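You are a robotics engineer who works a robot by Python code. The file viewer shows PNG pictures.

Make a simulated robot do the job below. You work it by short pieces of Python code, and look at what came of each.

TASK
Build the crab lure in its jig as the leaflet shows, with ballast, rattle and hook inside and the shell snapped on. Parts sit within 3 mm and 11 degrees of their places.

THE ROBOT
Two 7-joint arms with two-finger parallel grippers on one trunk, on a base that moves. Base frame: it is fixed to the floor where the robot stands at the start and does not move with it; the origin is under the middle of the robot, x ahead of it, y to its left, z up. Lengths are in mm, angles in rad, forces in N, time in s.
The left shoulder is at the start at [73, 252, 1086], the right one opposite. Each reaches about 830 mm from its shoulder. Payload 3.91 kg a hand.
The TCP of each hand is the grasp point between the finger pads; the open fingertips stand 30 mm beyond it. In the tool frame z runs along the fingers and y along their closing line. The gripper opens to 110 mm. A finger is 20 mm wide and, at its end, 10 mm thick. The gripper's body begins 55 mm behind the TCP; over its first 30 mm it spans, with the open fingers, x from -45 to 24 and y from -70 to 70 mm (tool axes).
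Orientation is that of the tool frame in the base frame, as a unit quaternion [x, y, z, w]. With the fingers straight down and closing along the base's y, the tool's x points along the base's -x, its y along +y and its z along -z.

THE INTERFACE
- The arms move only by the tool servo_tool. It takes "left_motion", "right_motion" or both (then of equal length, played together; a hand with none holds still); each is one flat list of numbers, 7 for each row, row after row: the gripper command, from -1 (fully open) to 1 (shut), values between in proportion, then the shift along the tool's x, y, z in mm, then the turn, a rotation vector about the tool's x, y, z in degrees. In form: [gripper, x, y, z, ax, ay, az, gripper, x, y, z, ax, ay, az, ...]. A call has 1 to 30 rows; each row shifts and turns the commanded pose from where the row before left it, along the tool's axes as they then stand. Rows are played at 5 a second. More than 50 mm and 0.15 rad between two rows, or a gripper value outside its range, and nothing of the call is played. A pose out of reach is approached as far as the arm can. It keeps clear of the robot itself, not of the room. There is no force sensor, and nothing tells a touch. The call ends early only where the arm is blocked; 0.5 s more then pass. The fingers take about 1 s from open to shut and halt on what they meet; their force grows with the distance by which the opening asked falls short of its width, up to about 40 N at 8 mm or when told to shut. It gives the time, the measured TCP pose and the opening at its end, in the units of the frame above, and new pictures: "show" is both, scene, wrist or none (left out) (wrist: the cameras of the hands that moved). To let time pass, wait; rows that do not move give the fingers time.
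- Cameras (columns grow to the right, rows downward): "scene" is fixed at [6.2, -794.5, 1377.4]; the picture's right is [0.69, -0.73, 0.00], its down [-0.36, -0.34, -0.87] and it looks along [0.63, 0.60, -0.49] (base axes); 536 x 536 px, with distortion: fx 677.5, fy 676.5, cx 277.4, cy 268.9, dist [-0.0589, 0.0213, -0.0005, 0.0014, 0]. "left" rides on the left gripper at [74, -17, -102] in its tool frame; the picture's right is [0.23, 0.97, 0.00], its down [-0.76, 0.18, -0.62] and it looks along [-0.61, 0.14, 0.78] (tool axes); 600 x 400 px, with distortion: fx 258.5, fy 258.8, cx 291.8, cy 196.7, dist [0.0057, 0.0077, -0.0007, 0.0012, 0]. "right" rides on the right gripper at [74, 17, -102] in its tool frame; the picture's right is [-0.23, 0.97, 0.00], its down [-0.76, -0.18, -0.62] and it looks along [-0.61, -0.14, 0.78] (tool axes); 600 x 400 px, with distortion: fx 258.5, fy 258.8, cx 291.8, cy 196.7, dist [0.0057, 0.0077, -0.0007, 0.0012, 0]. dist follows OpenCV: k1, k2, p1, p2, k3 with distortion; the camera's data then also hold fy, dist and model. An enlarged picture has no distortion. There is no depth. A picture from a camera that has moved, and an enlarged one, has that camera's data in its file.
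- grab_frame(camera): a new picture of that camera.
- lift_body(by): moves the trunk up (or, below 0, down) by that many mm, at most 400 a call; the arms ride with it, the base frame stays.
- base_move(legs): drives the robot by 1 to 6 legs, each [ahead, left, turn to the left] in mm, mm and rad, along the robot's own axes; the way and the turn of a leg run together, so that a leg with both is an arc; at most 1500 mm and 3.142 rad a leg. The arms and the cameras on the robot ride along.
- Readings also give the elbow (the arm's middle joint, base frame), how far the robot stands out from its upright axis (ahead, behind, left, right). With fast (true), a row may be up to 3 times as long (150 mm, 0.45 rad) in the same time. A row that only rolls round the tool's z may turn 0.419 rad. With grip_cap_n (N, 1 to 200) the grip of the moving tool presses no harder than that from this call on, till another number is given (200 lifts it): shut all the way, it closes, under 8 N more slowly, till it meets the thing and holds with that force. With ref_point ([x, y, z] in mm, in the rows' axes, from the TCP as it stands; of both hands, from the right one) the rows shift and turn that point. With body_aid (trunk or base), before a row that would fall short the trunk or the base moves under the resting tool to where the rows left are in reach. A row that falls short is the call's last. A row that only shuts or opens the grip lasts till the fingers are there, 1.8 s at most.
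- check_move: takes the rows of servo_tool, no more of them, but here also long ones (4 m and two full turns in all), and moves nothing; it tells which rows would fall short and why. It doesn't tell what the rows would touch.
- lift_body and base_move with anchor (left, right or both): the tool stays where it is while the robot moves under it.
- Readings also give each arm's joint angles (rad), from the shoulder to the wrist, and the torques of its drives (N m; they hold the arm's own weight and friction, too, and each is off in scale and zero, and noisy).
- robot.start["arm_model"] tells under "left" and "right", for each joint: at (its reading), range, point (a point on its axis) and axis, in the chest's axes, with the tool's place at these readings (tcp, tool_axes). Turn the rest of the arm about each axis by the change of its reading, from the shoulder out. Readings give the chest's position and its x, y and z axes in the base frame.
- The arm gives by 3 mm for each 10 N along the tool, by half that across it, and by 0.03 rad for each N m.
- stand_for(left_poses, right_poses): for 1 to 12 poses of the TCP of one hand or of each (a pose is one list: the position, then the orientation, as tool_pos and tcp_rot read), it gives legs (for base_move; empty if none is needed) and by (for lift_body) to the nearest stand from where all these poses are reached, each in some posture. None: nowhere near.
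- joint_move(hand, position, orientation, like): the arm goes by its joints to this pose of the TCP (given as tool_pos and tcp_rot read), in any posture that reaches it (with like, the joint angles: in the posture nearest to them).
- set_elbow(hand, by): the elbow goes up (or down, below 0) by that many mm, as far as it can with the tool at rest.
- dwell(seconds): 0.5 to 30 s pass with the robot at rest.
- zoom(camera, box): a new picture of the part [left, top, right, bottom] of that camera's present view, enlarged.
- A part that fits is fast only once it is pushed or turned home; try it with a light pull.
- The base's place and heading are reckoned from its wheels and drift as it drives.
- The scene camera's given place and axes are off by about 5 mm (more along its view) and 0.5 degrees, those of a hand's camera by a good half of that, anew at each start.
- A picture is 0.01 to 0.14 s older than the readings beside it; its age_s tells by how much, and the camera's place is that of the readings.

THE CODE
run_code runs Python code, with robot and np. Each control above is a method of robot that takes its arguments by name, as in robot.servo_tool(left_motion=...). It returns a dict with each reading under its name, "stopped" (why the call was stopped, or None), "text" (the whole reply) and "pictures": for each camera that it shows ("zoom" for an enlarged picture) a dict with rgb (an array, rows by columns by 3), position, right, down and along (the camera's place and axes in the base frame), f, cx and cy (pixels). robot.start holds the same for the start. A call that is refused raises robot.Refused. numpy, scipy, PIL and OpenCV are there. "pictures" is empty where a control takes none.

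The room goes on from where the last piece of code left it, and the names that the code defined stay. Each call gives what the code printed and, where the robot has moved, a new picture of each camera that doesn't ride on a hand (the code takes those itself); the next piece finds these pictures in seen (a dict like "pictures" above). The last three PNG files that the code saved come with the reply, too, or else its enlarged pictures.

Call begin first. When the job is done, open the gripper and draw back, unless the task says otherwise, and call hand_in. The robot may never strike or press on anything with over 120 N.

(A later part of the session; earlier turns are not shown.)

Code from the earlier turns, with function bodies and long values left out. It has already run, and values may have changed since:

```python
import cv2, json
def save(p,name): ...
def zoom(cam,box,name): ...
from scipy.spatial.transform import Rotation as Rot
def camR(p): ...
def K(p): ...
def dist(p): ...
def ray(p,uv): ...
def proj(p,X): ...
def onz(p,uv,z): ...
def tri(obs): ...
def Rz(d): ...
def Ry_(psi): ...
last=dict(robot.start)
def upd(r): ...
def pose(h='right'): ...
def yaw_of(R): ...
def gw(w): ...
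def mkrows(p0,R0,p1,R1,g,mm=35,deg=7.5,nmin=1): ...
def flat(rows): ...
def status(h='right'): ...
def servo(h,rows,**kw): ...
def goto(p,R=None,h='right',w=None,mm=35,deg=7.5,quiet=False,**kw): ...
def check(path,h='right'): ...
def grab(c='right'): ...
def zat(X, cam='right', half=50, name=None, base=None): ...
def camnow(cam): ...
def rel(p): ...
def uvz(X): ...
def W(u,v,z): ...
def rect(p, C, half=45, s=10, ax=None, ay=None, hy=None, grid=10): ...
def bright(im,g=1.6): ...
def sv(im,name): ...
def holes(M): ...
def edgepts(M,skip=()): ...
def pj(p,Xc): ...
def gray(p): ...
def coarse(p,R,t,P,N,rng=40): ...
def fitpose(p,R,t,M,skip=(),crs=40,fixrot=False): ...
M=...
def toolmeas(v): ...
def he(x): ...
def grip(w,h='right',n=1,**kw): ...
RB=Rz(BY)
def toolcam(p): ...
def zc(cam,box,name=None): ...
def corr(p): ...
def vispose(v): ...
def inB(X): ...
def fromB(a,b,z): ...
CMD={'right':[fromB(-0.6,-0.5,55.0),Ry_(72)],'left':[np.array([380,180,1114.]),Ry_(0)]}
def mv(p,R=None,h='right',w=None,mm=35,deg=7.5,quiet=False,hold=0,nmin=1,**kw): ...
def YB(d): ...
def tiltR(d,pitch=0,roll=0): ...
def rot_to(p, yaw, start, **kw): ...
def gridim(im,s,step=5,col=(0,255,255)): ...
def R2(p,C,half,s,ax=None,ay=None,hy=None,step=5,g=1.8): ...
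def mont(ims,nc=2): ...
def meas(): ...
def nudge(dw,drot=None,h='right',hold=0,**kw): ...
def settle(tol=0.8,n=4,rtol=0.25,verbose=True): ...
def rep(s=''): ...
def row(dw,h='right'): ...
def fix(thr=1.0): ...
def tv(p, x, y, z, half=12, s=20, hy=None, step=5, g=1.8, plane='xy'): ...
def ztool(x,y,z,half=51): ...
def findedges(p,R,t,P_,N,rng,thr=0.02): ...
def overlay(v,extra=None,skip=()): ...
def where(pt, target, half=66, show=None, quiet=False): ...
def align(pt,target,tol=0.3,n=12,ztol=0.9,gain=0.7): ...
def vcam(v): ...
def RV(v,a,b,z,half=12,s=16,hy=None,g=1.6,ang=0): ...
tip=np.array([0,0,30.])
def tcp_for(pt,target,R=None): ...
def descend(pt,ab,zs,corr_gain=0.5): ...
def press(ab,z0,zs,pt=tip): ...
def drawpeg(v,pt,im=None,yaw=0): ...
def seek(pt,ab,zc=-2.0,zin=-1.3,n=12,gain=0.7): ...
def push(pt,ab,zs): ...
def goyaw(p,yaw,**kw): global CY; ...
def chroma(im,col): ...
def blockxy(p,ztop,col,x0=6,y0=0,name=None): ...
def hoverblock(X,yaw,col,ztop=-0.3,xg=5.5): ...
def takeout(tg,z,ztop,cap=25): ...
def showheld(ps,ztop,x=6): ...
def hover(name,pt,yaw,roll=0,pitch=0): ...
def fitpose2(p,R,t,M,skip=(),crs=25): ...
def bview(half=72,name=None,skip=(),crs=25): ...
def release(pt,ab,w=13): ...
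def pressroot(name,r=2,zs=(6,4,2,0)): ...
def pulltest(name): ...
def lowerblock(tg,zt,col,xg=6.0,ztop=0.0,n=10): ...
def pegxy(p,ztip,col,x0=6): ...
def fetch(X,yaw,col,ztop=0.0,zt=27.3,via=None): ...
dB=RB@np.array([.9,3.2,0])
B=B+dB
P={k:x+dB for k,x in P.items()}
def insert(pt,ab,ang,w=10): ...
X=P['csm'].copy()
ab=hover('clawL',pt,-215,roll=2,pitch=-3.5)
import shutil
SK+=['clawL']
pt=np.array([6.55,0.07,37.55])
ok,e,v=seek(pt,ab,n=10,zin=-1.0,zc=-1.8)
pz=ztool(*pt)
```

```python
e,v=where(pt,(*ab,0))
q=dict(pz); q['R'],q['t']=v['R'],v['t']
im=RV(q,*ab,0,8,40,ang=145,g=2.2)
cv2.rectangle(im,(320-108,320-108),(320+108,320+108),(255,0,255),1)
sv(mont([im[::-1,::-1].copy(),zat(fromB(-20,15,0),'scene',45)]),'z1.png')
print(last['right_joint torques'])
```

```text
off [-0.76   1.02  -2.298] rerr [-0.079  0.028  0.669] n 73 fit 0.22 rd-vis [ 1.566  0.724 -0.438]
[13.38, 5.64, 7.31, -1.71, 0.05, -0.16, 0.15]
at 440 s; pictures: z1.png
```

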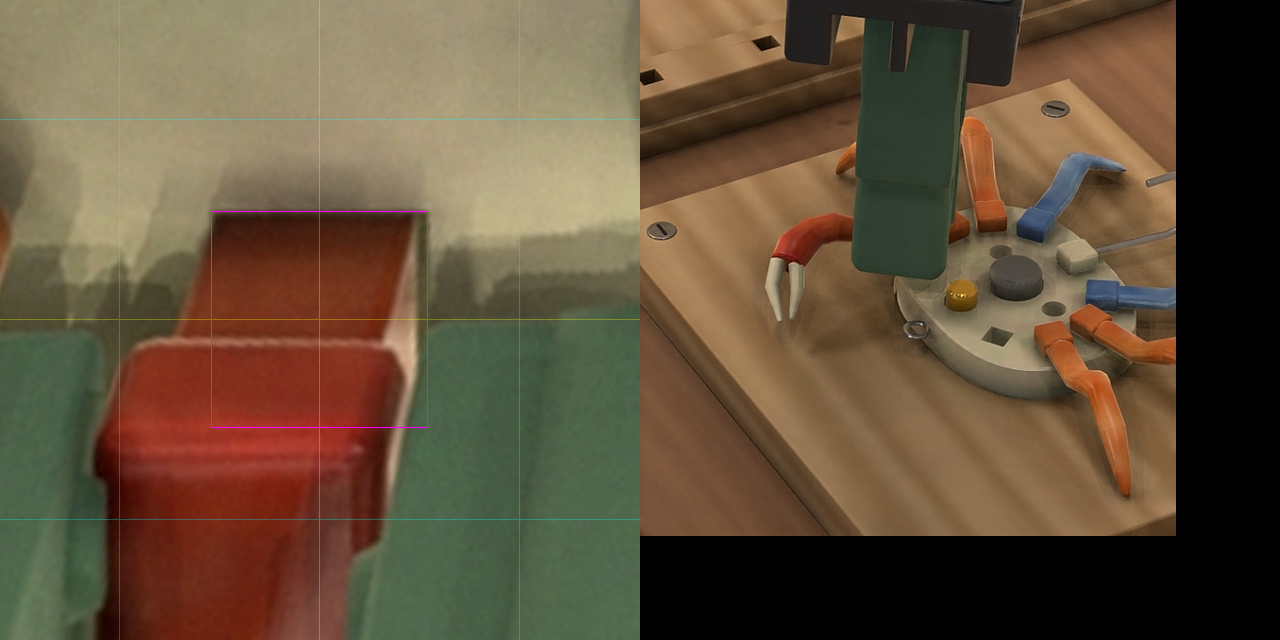

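```python
rad=np.array([np.cos(np.radians(145)),np.sin(np.radians(145)),0]); tan=np.array([-rad[1],rad[0],0])
ims=[]
for d in (-1.2*rad,1.0*tan,-2.0*tan,1.0*tan):
    nudge(RB@d); e,v=where(pt,(*ab,0),quiet=True); print('rad %.2f tan %.2f z %.2f'%(e@rad,e@tan,e[2]),last['right_joint torques'],inB(meas()[0])-inB(vispose(v)[0]))
    q=ztool(*pt); q['R'],q['t']=v['R'],v['t']
    im=RV(q,*ab,0,7,28,ang=145,g=2.2); cv2.rectangle(im,(196-76,196-76),(196+76,196+76),(255,0,255),1); ims.append(im[::-1,::-1].copy())
sv(mont(ims,4),'z1.png')
```

```text
rad 0.79 tan 0.08 z -2.55 [14.02, 4.46, 7.35, -2.65, -0.24, 0.04, 0.1] [ 0.941 -0.28   0.216]
rad 0.85 tan 0.02 z -2.57 [13.65, 3.63, 6.47, -2.96, -0.67, 0.38, 0.09] [ 0.052 -0.177  0.56 ]
rad 0.93 tan -0.37 z -2.78 [13.39, 5.42, 7.66, -2.99, -0.33, -0.36, 0.13] [1.544 0.107 0.889]
rad 0.91 tan -0.39 z -2.99 [13.5, 4.58, 7.27, -2.97, -0.49, -0.41, 0.1] [ 1.383 -0.47   1.086]
at 443 s; pictures: scene, z1.png
```

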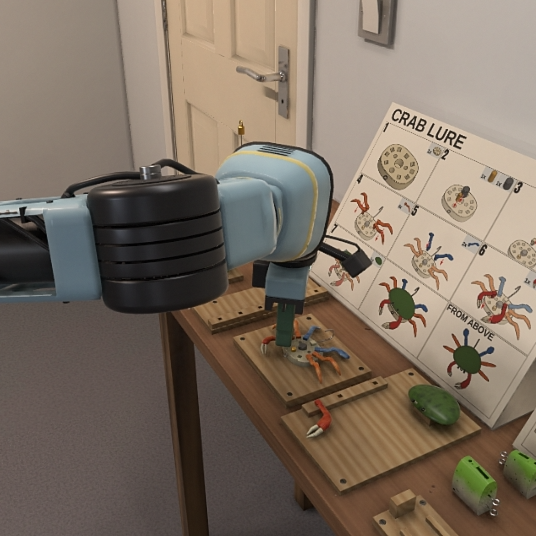

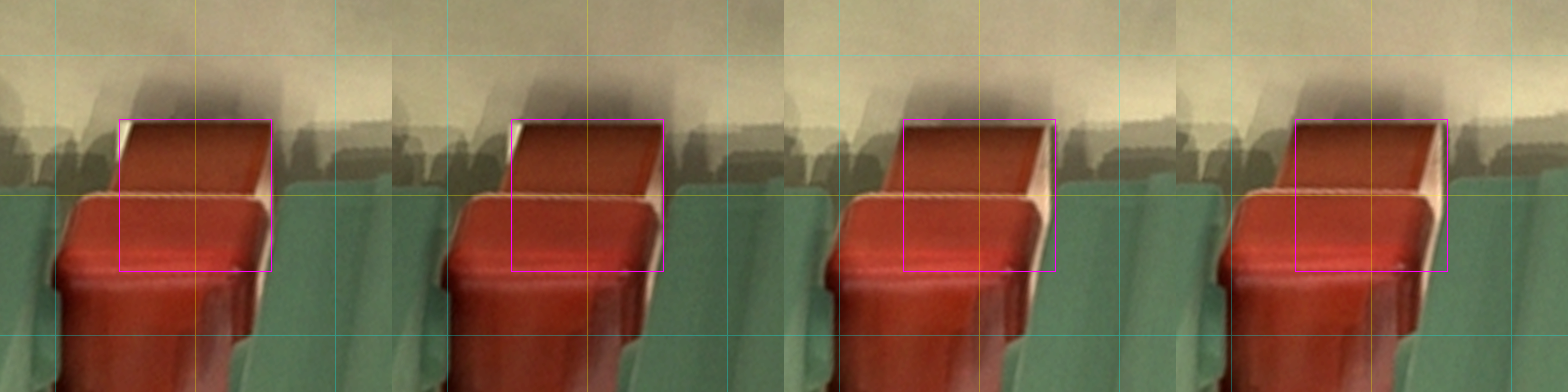

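```python
nudge(RB@(1.0*rad+0.3*tan)); e,v=where(pt,(*ab,0))
print('rad %.2f tan %.2f z %.2f'%(e@rad,e@tan,e[2]),last['right_joint torques'])
R_,t_,ee,er=fitpose(v,v['R'],v['t'],M,SK,crs=0); v3=dict(v); v3['R'],v3['t']=R_,t_
t,Q=vispose(v3); print('free tilt',inB(t+Q@pt)-[*ab,0],RB.T@Rot.from_matrix(Q@CMD['right'][1].T).as_rotvec(degrees=True))
s1=zat(fromB(-20,15,0),'scene',45); im=cv2.resize(bright(s1['rgb'],1.4)[150:450,80:480],None,fx=3,fy=3,interpolation=cv2.INTER_CUBIC); sv(im,'z1.png')
save(ztool(0,5,32,half=78),'z2.png')
```

```text
off [-0.596  0.68  -2.896] rerr [-0.03   0.227  0.567] n 73 fit 0.21 rd-vis [ 1.36  -0.616  1.184]
rad 0.88 tan -0.22 z -2.90 [13.99, 4.13, 7.09, -2.69, -0.62, 0.0, 0.06]
free tilt [-0.463  0.553 -3.136] [-0.863 -0.757  0.582]
at 443 s; pictures: scene, z1.png, z2.png
```

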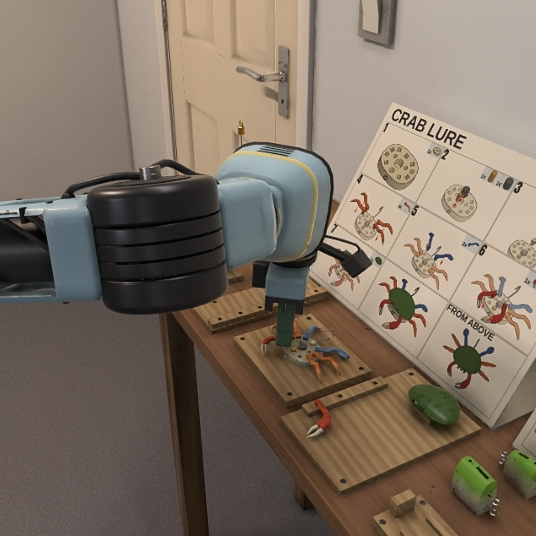

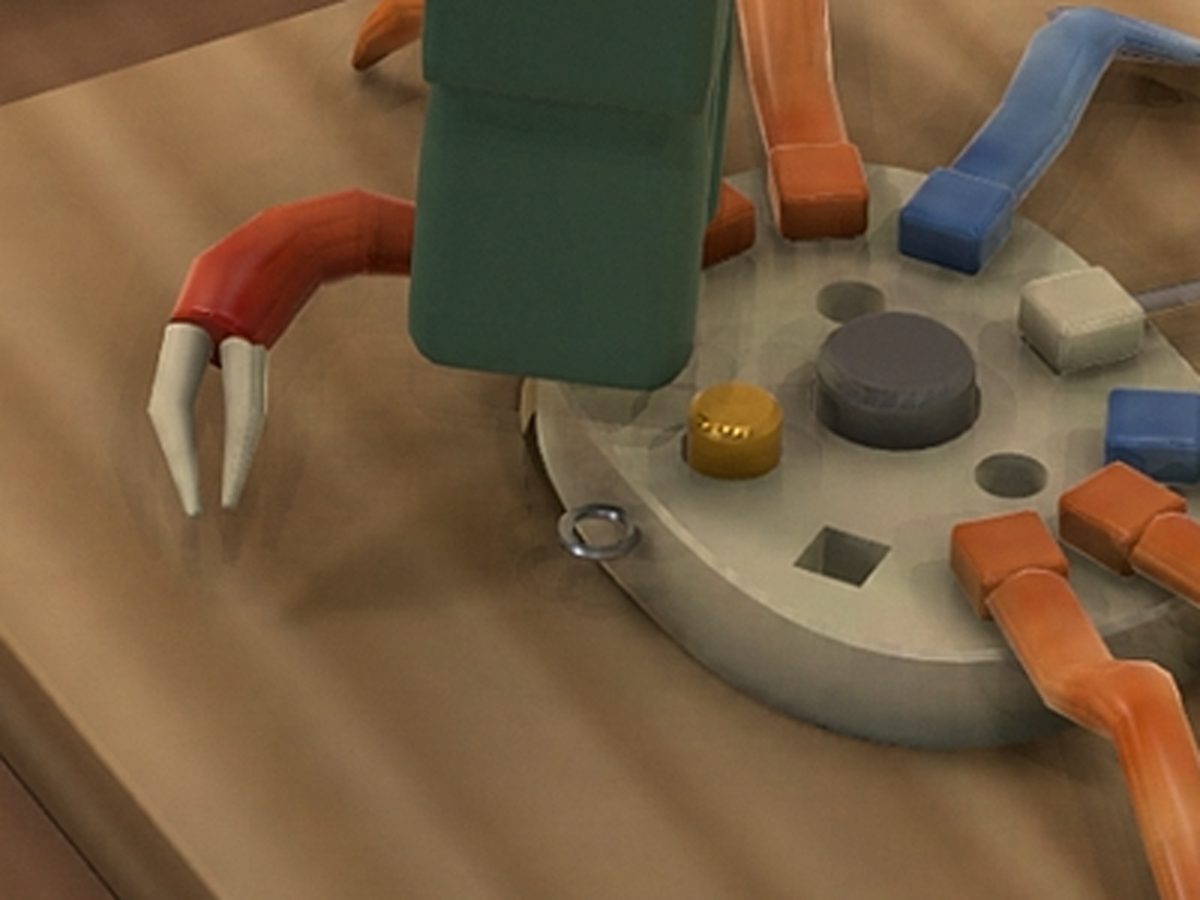

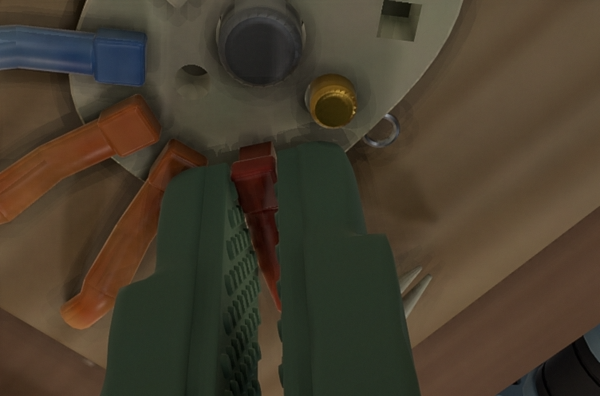

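```python
nudge(RB@(0.3*rad))
e,v=push(pt,ab,(-3.2,-4))
q=ztool(*pt); q['R'],q['t']=v['R'],v['t']; im0=RV(q,*ab,0,7,28,ang=145,g=2.2)[::-1,::-1].copy()
grip(9.5,n=2); v1=bview(skip=SK); q=ztool(*pt); q['R'],q['t']=v1['R'],v1['t']; im1=RV(q,*ab,0,7,28,ang=145,g=2.2)[::-1,::-1].copy()
sv(mont([im0,im1,v1,zat(fromB(-20,15,0),'scene',45)]),'z1.png')
```

```text
cmd -3.2 at [-0.77   0.366 -2.985] [13.22, 5.08, 6.89, -2.85, -0.38, 0.06, 0.08] 75
  cmd -4 at [-0.691  0.347 -3.343] [13.34, 5.38, 6.82, -1.96, -0.26, 0.02, 0.17] 74
width 10.0
at 445 s; pictures: scene, z1.png
```

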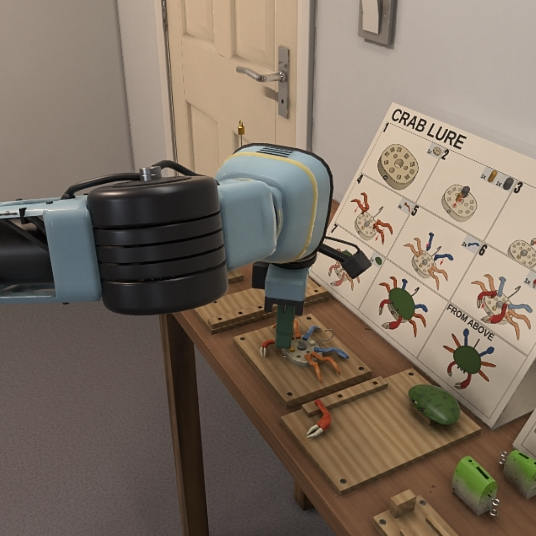

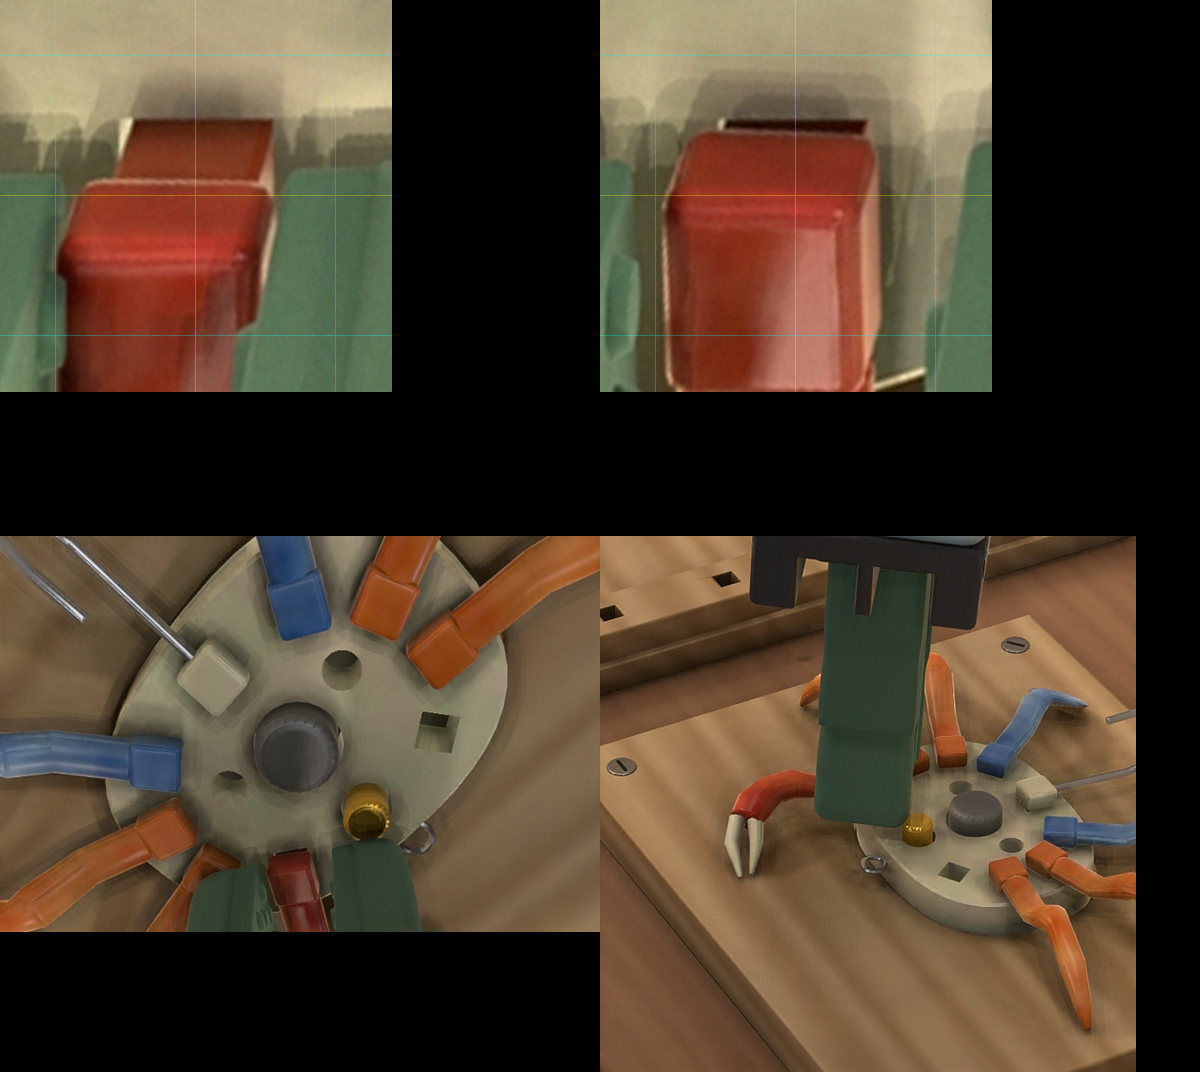

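```python
mv(tcp_for(pt,(*ab,20)),mm=6,hold=1,quiet=True); mv(tcp_for(tip,(*ab,28),YB(-215)),YB(-215),hold=1,quiet=True)
v2=bview(skip=SK); a0=RV(v2,*ab,4,10,24,ang=145); s0=zat(fromB(-20,15,0),'scene',45)
v2=pressroot('clawL',r=3,zs=(8,6.5,5,3.5,2))
sv(mont([a0,s0,RV(v2,*ab,4,10,24,ang=145),zat(fromB(-20,15,0),'scene',45)]),'z1.png')
```

```text
width 0.3
  start [-0.899 -0.664  0.114]
  cmd 8 at [ 0.094 -1.092  8.031] [13.25, 6.01, 7.24, -2.18] 84
  cmd 6.5 at [ 0.054 -1.172  5.59 ] [13.57, 5.93, 7.21, -2.01] 83
  cmd 5 at [ 0.549 -0.247  4.516] [13.51, 5.82, 7.34, -2.35] 82
  cmd 3.5 at [ 0.614 -0.287  4.308] [12.71, 5.85, 6.65, -2.03] 82
  cmd 2 at [ 0.604 -0.285  4.248] [11.7, 5.85, 5.86, -1.77] 81
at 453 s; pictures: scene, z1.png
```

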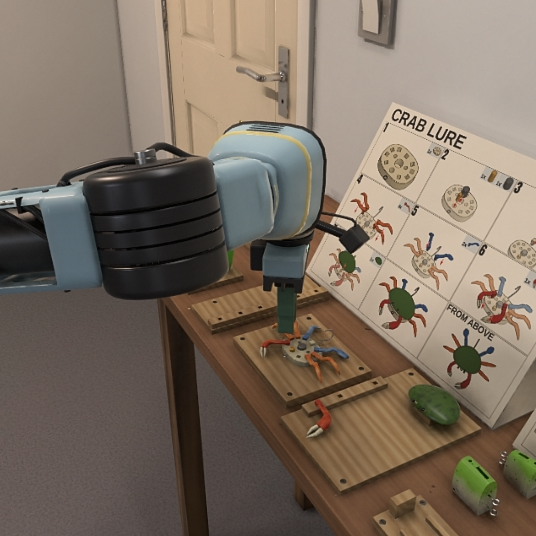

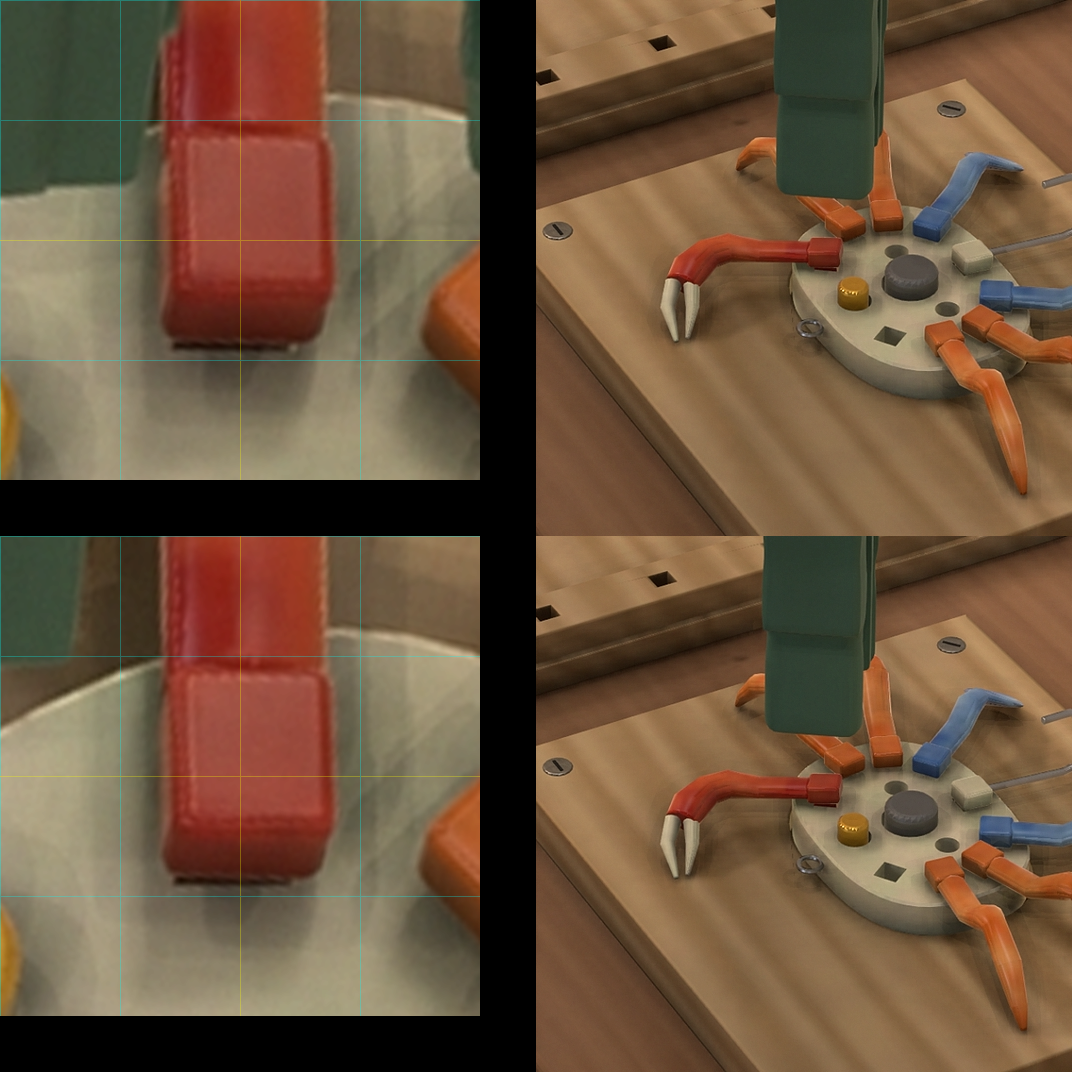

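```python
X=P['cbig'].copy()
pt,ps=fetch(X,-90,'red',ztop=-0.2,zt=27.3)
```

```text
t 458.3 at [ -33.662 -106.687   73.923] err [ 3.049  1.058 -1.077] rerr [-0.16   0.026 -0.017] w 16.0 q7 -0.988
  fix [-0.946 -2.053 -1.418] -> [-0.17   0.057  0.736]
  block in tool [ 5.654 -0.9  ] q7 -0.983
  z 26.18 [7.5  0.35]
  z 27.51 [ 6.39 -1.15]
  z 27.25 [ 5.364 -0.275]
width 6.0
w 6.0
  peg width 5.033333333333333
pt [ 5.733 -1.1   38.454]
at 467 s; pictures: scene, z0.png
```

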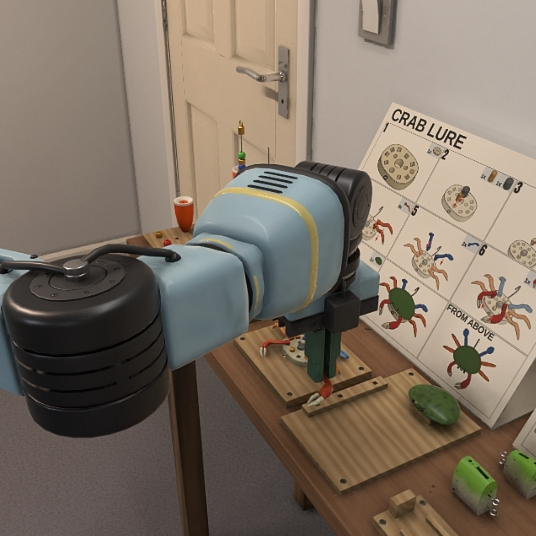

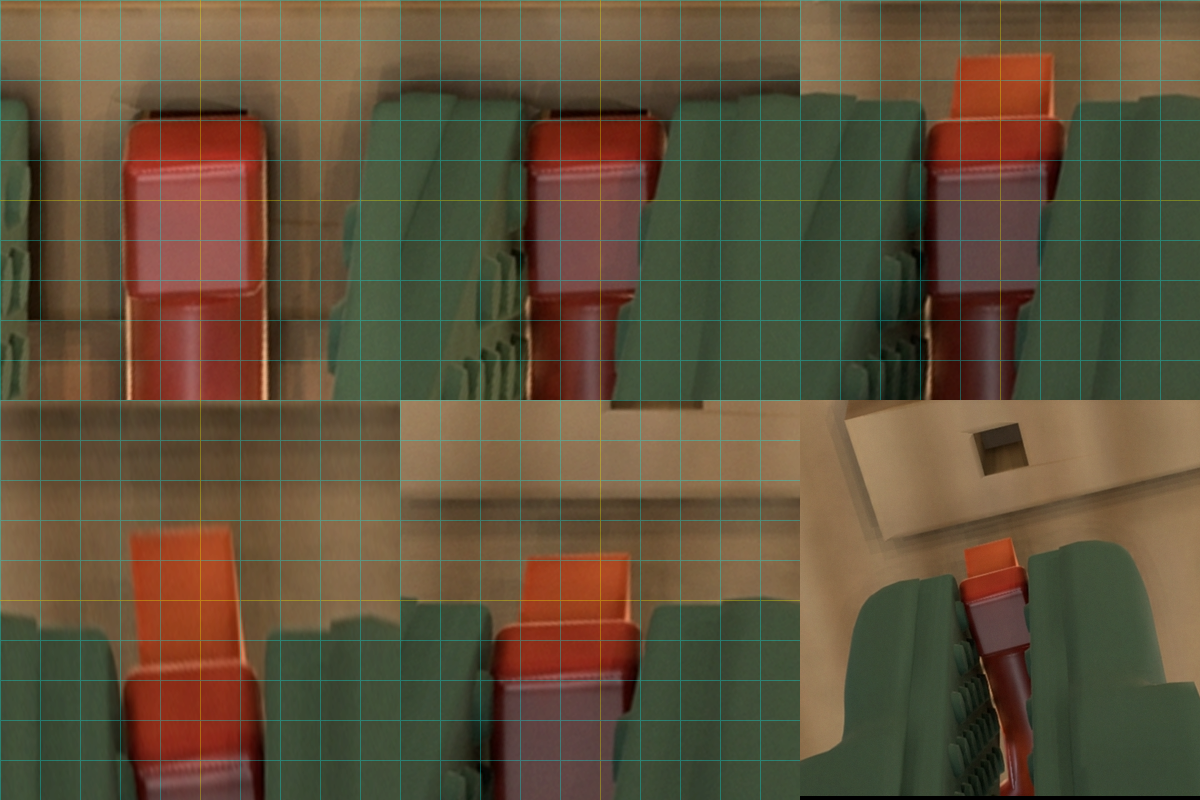

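```python
goyaw(fromB(-10,-30,85),25); upd(robot.dwell(seconds=.5))
t,Q=meas(); s1=zat(t+Q@np.array([6,0,33.])-dB,'scene',45)
# scene camera in the tool frame
q=dict(s1); q['position']=Q.T@(s1['position']-(t-dB)); q['right'],q['down'],q['along']=camR(s1)@Q
im=rect(q,np.array([9.,0,33]),15,25,np.array([0,1.,0]),np.array([0,0,1.]))
sv(mont([s1,gridim(bright(im,1.8),25,2)]),'z1.png'); QS=q; print(q['position'])
```

```text
t 470.7 at [ -8.685 -31.128  83.623] err [ 1.315 -1.128 -1.377] rerr [-0.019  0.343  0.072] w 6.0 q7 -2.862
[ 585.775 -388.969 -449.536]
at 471 s; pictures: scene, z1.png
```

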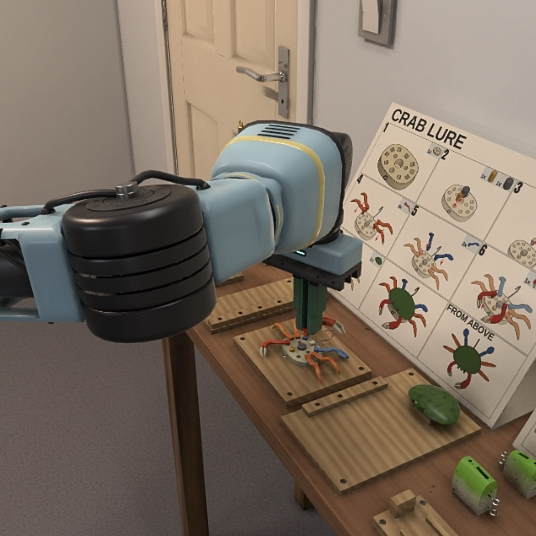

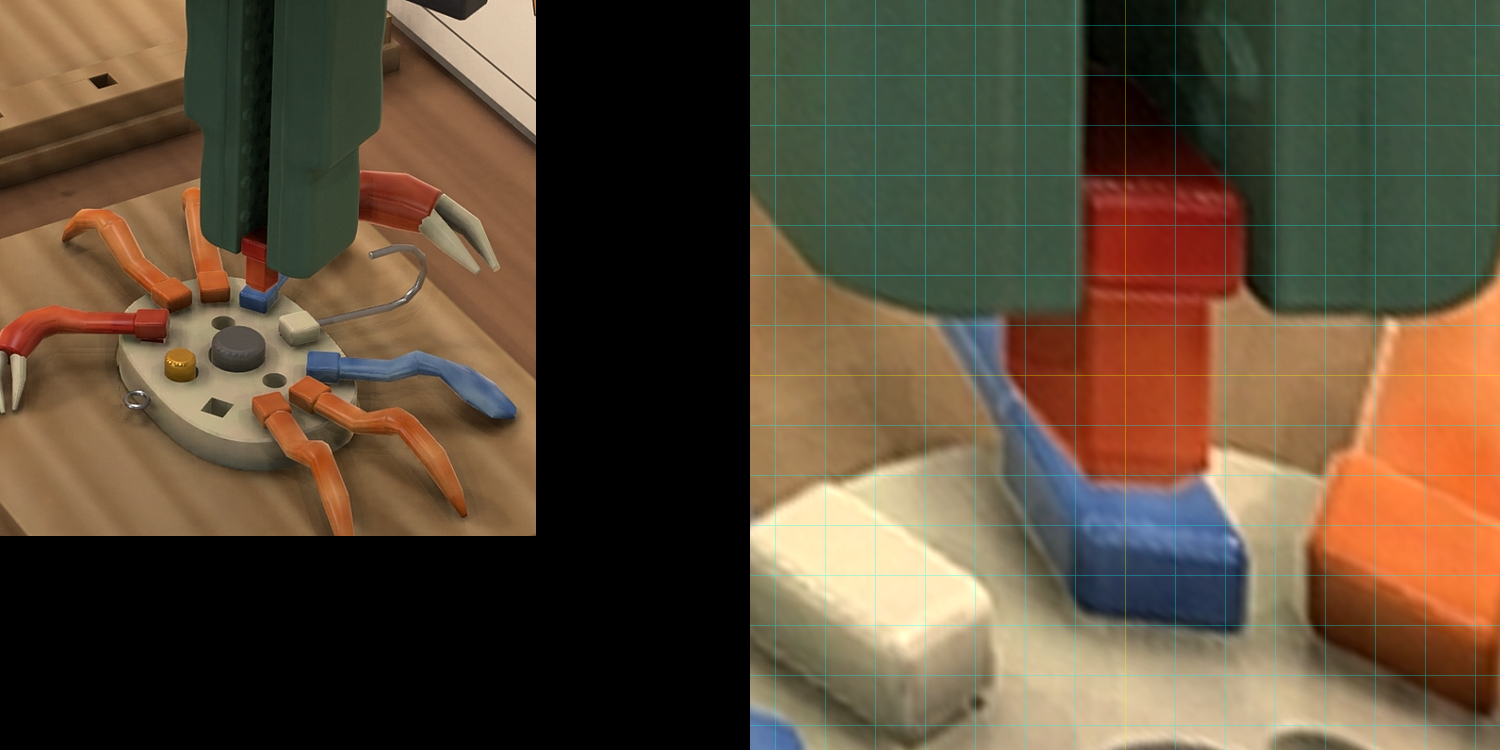

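```python
pt=np.array([6.5,-0.98,38.3])
goyaw(fromB(-20,-20,85),-130)
ab=hover('clawR',pt,-145,roll=-2.5,pitch=-3.5)
```

```text
t 476.2 at [-19.329 -20.142  84.723] err [ 0.671 -0.142 -0.277] rerr [-0.141  0.079 -0.141] w 6.0 q7 -0.112
t 477.2 at [-16.172 -16.974  71.723] err [ 0.623 -0.161 -1.909] rerr [-0.243  0.081 -0.14 ] w 6.0 q7 0.148
  off [ 0.953 -1.56  -0.663] rerr [-0.131  0.171  1.476] n 84 fit 0.02 rd-vis [-0.919  1.101 -0.325]
  off [ 0.385 -0.289 -0.107] rerr [-0.088  0.321  1.763] n 82 fit 0.02 rd-vis [-0.841  1.703 -0.217]
  al [ 0.82  -1.04   0.332] 67
  al [ 0.104 -0.702  0.125] 68
  al [-0.782 -0.28   0.146] 69
  al [-0.399  0.556 -0.972] 67
  al [ 0.472  0.099 -0.148] 65
  al [-0.257  0.693  0.075] 67
  al [-0.265  0.629  0.067] 68
  al [-0.317  0.602  0.042] 68
at 483 s; pictures: scene, z1.png
```

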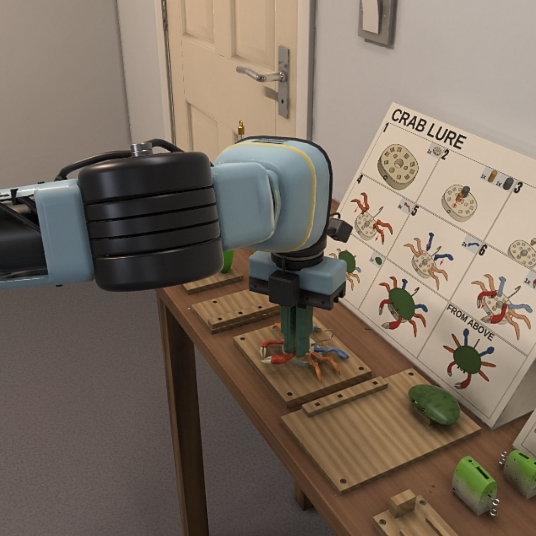

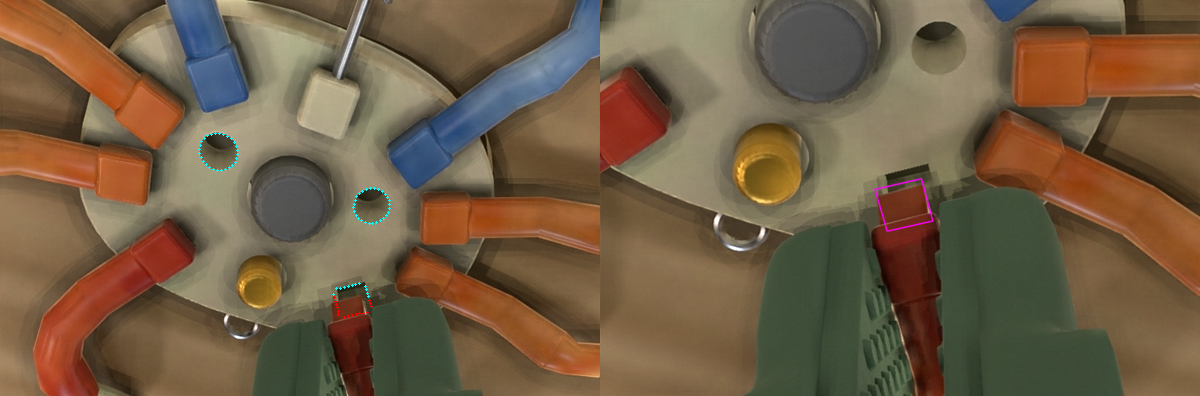

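```python
nudge(RB@np.array([.15,-.3,0]))
ok,e,v=seek(pt,ab,n=10,zin=-2.0,zc=-3.0)
if ok and e[2]>-3.7: e,v=push(pt,ab,(-4.5,))
q=ztool(*pt); q['R'],q['t']=v['R'],v['t']; im0=RV(q,*ab,0,7,28,ang=-145,g=2.2)[::-1,::-1].copy()
sv(mont([overlay(v,skip=SK),im0,zat(fromB(-25,-5,0),'scene',45)]),'z1.png')
```

```text
seek [-0.4   -0.177 -3.282] 12.97 56
  cmd -4.5 at [-0.233 -0.071 -4.16 ] [13.4, 6.74, 6.9, -2.12, -0.01, -0.01, 0.12] 56
at 485 s; pictures: scene, z1.png
```

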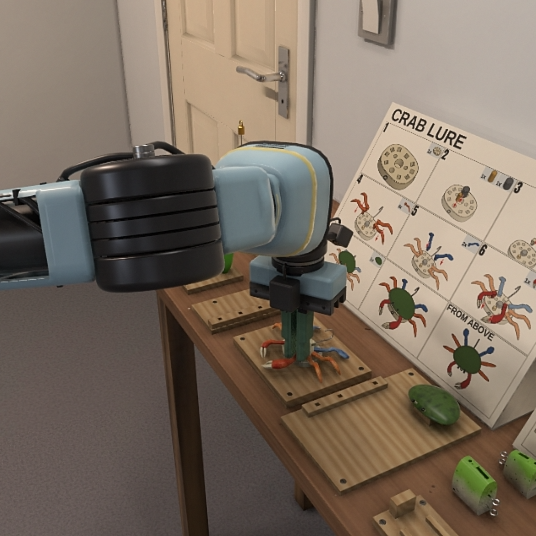

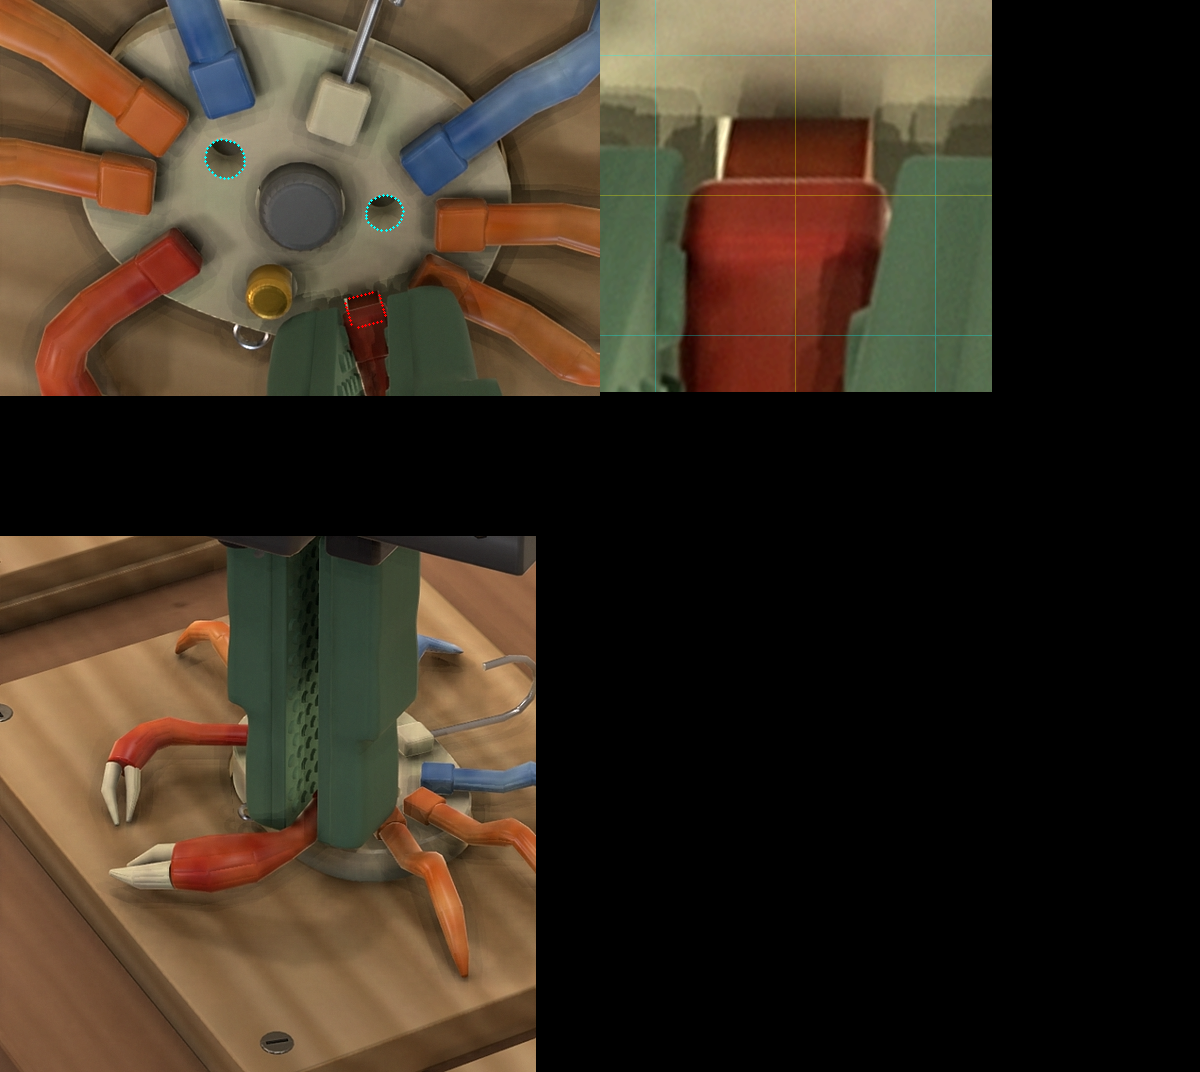

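```python
SK+=['clawR']
v1,v2=release(pt,ab,w=10)
mv(tcp_for(tip,(*ab,28),YB(-145)),YB(-145),hold=1,quiet=True); v2=bview(skip=SK)
sv(mont([v1,v2,zat(fromB(-15,-5,0),'scene',55),RV(v2,*ab,4,10,24,ang=-145)]),'z1.png')
```

```text
width 9.9
at 488 s; pictures: scene, z1.png
```

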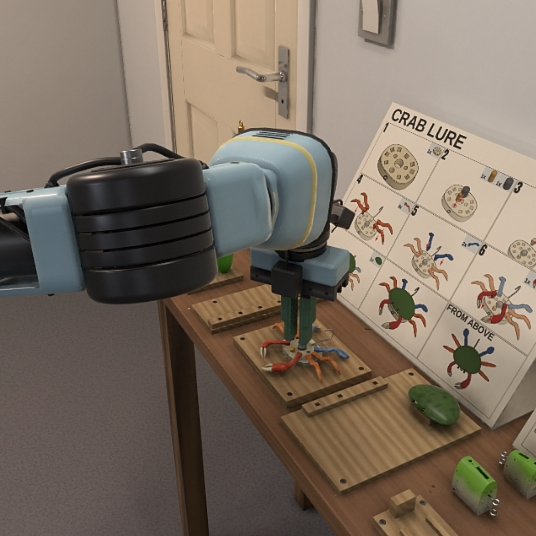

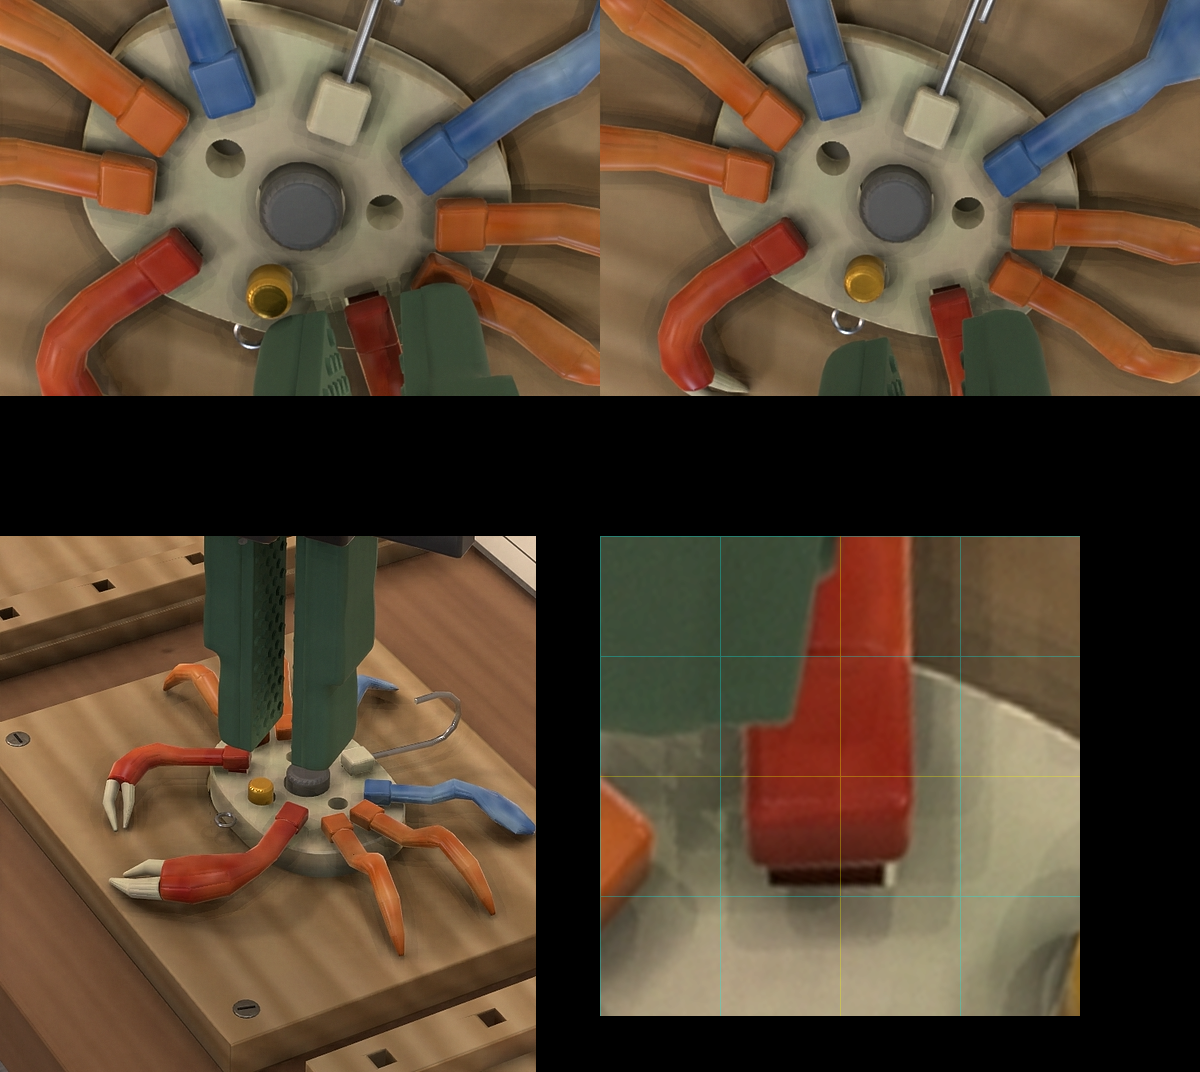

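```python
v2=pressroot('clawR',r=3,zs=(8,6.5,5,3.5,2,1))
mv(tcp_for(tip,(-20,-18,34)),w=30,hold=1,quiet=True); v2=bview(skip=SK)
sv(mont([v2,RV(v2,*ab,4,10,24,ang=-145),zat(fromB(-15,-5,0),'scene',55)]),'z1.png')
```

```text
width 0.0
  start [-1.061  0.219 -0.884]
  cmd 8 at [ 0.681 -0.016  7.542] [12.62, 7.39, 7.35, -2.19] 56
  cmd 6.5 at [ 0.386 -0.678  5.368] [12.93, 6.33, 7.29, -2.05] 56
  cmd 5 at [ 0.554 -0.095  4.299] [13.35, 6.34, 7.02, -1.83] 56
  cmd 3.5 at [0.581 0.072 4.253] [13.53, 6.35, 7.12, -1.85] 56
  cmd 2 at [0.719 0.222 4.291] [10.88, 6.73, 6.1, -2.01] 56
  cmd 1 at [0.716 0.214 4.225] [10.13, 6.56, 5.51, -1.62] 56
at 495 s; pictures: scene, z1.png
```

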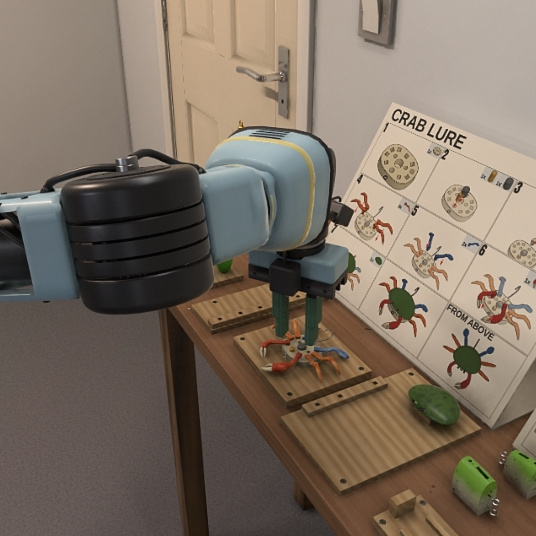

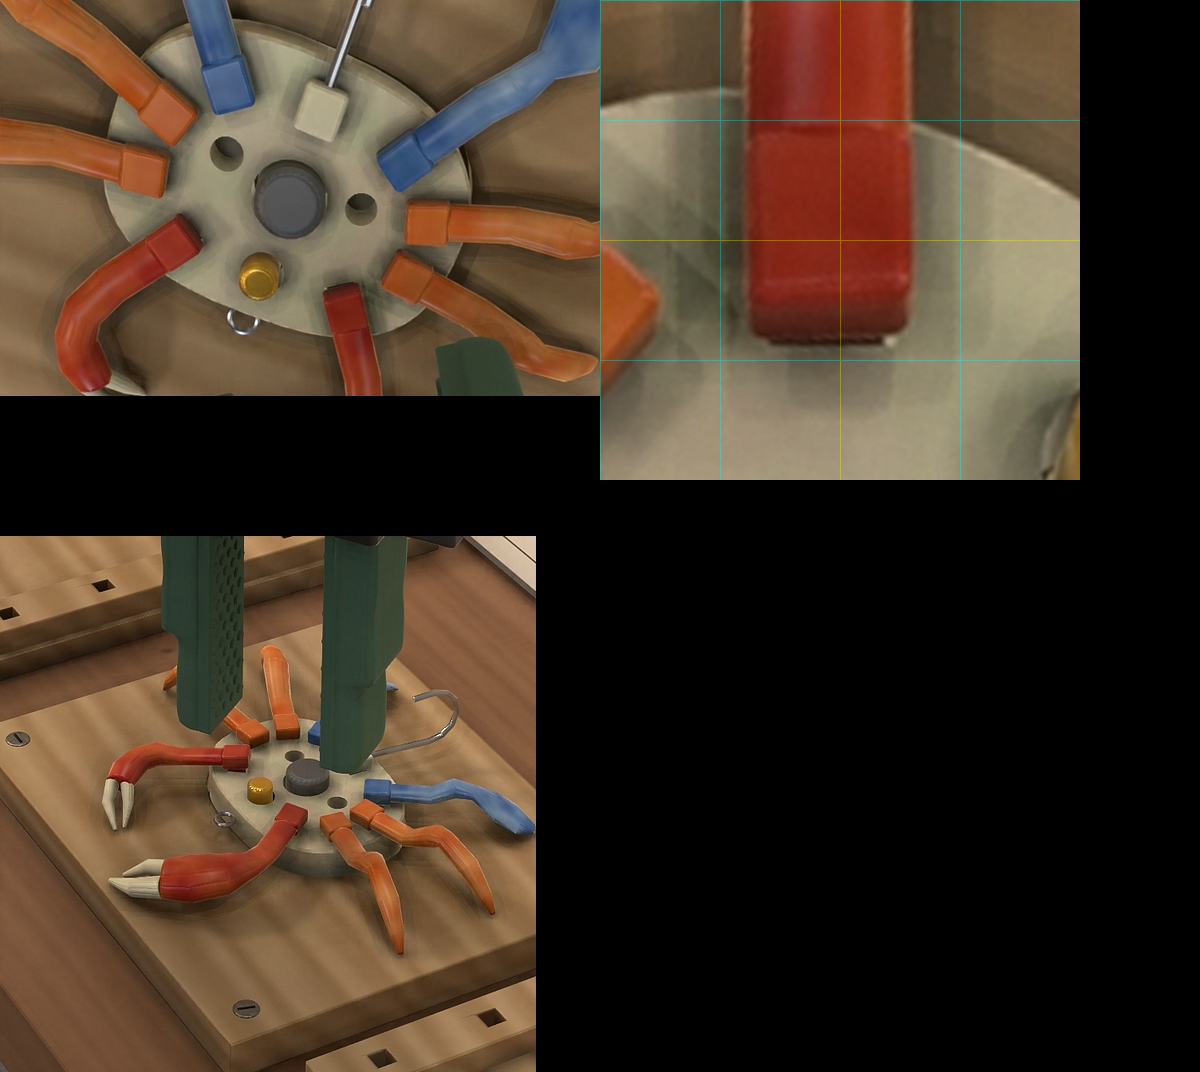

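```python
SC=fromB(75,-174.6,5)
p=CMD['right'][0].copy(); p[2]=B[2]+85; mv(p,quiet=True,w=100)
SV={}
for yw,off in[(-180,(-20,0)),(-90,(-10,-10)),(0,(0,0))]:
    goyaw(fromB(70+off[0],-174.6+off[1],75),yw); upd(robot.dwell(seconds=.5)); SV[yw]=zat(SC,half=78)
sv(mont(list(SV.values())),'z1.png')
sv(mont([R2(SV[k],SC,45,6,g=1.5) for k in SV],3),'z2.png')
```

```text
t 497.6 at [  49.587 -171.274   73.923] err [-0.413  3.326 -1.077] rerr [ 0.132  0.095 -0.107] w 100.1 q7 0.194
t 501.7 at [  60.771 -183.239   75.523] err [0.771 1.361 0.523] rerr [ 0.093  0.067 -0.017] w 100.1 q7 -1.44
t 505.7 at [  70.019 -173.389   74.223] err [ 0.019  1.211 -0.777] rerr [-0.018 -0.113 -0.107] w 100.1 q7 -2.997
at 506 s; pictures: scene, z1.png, z2.png
```

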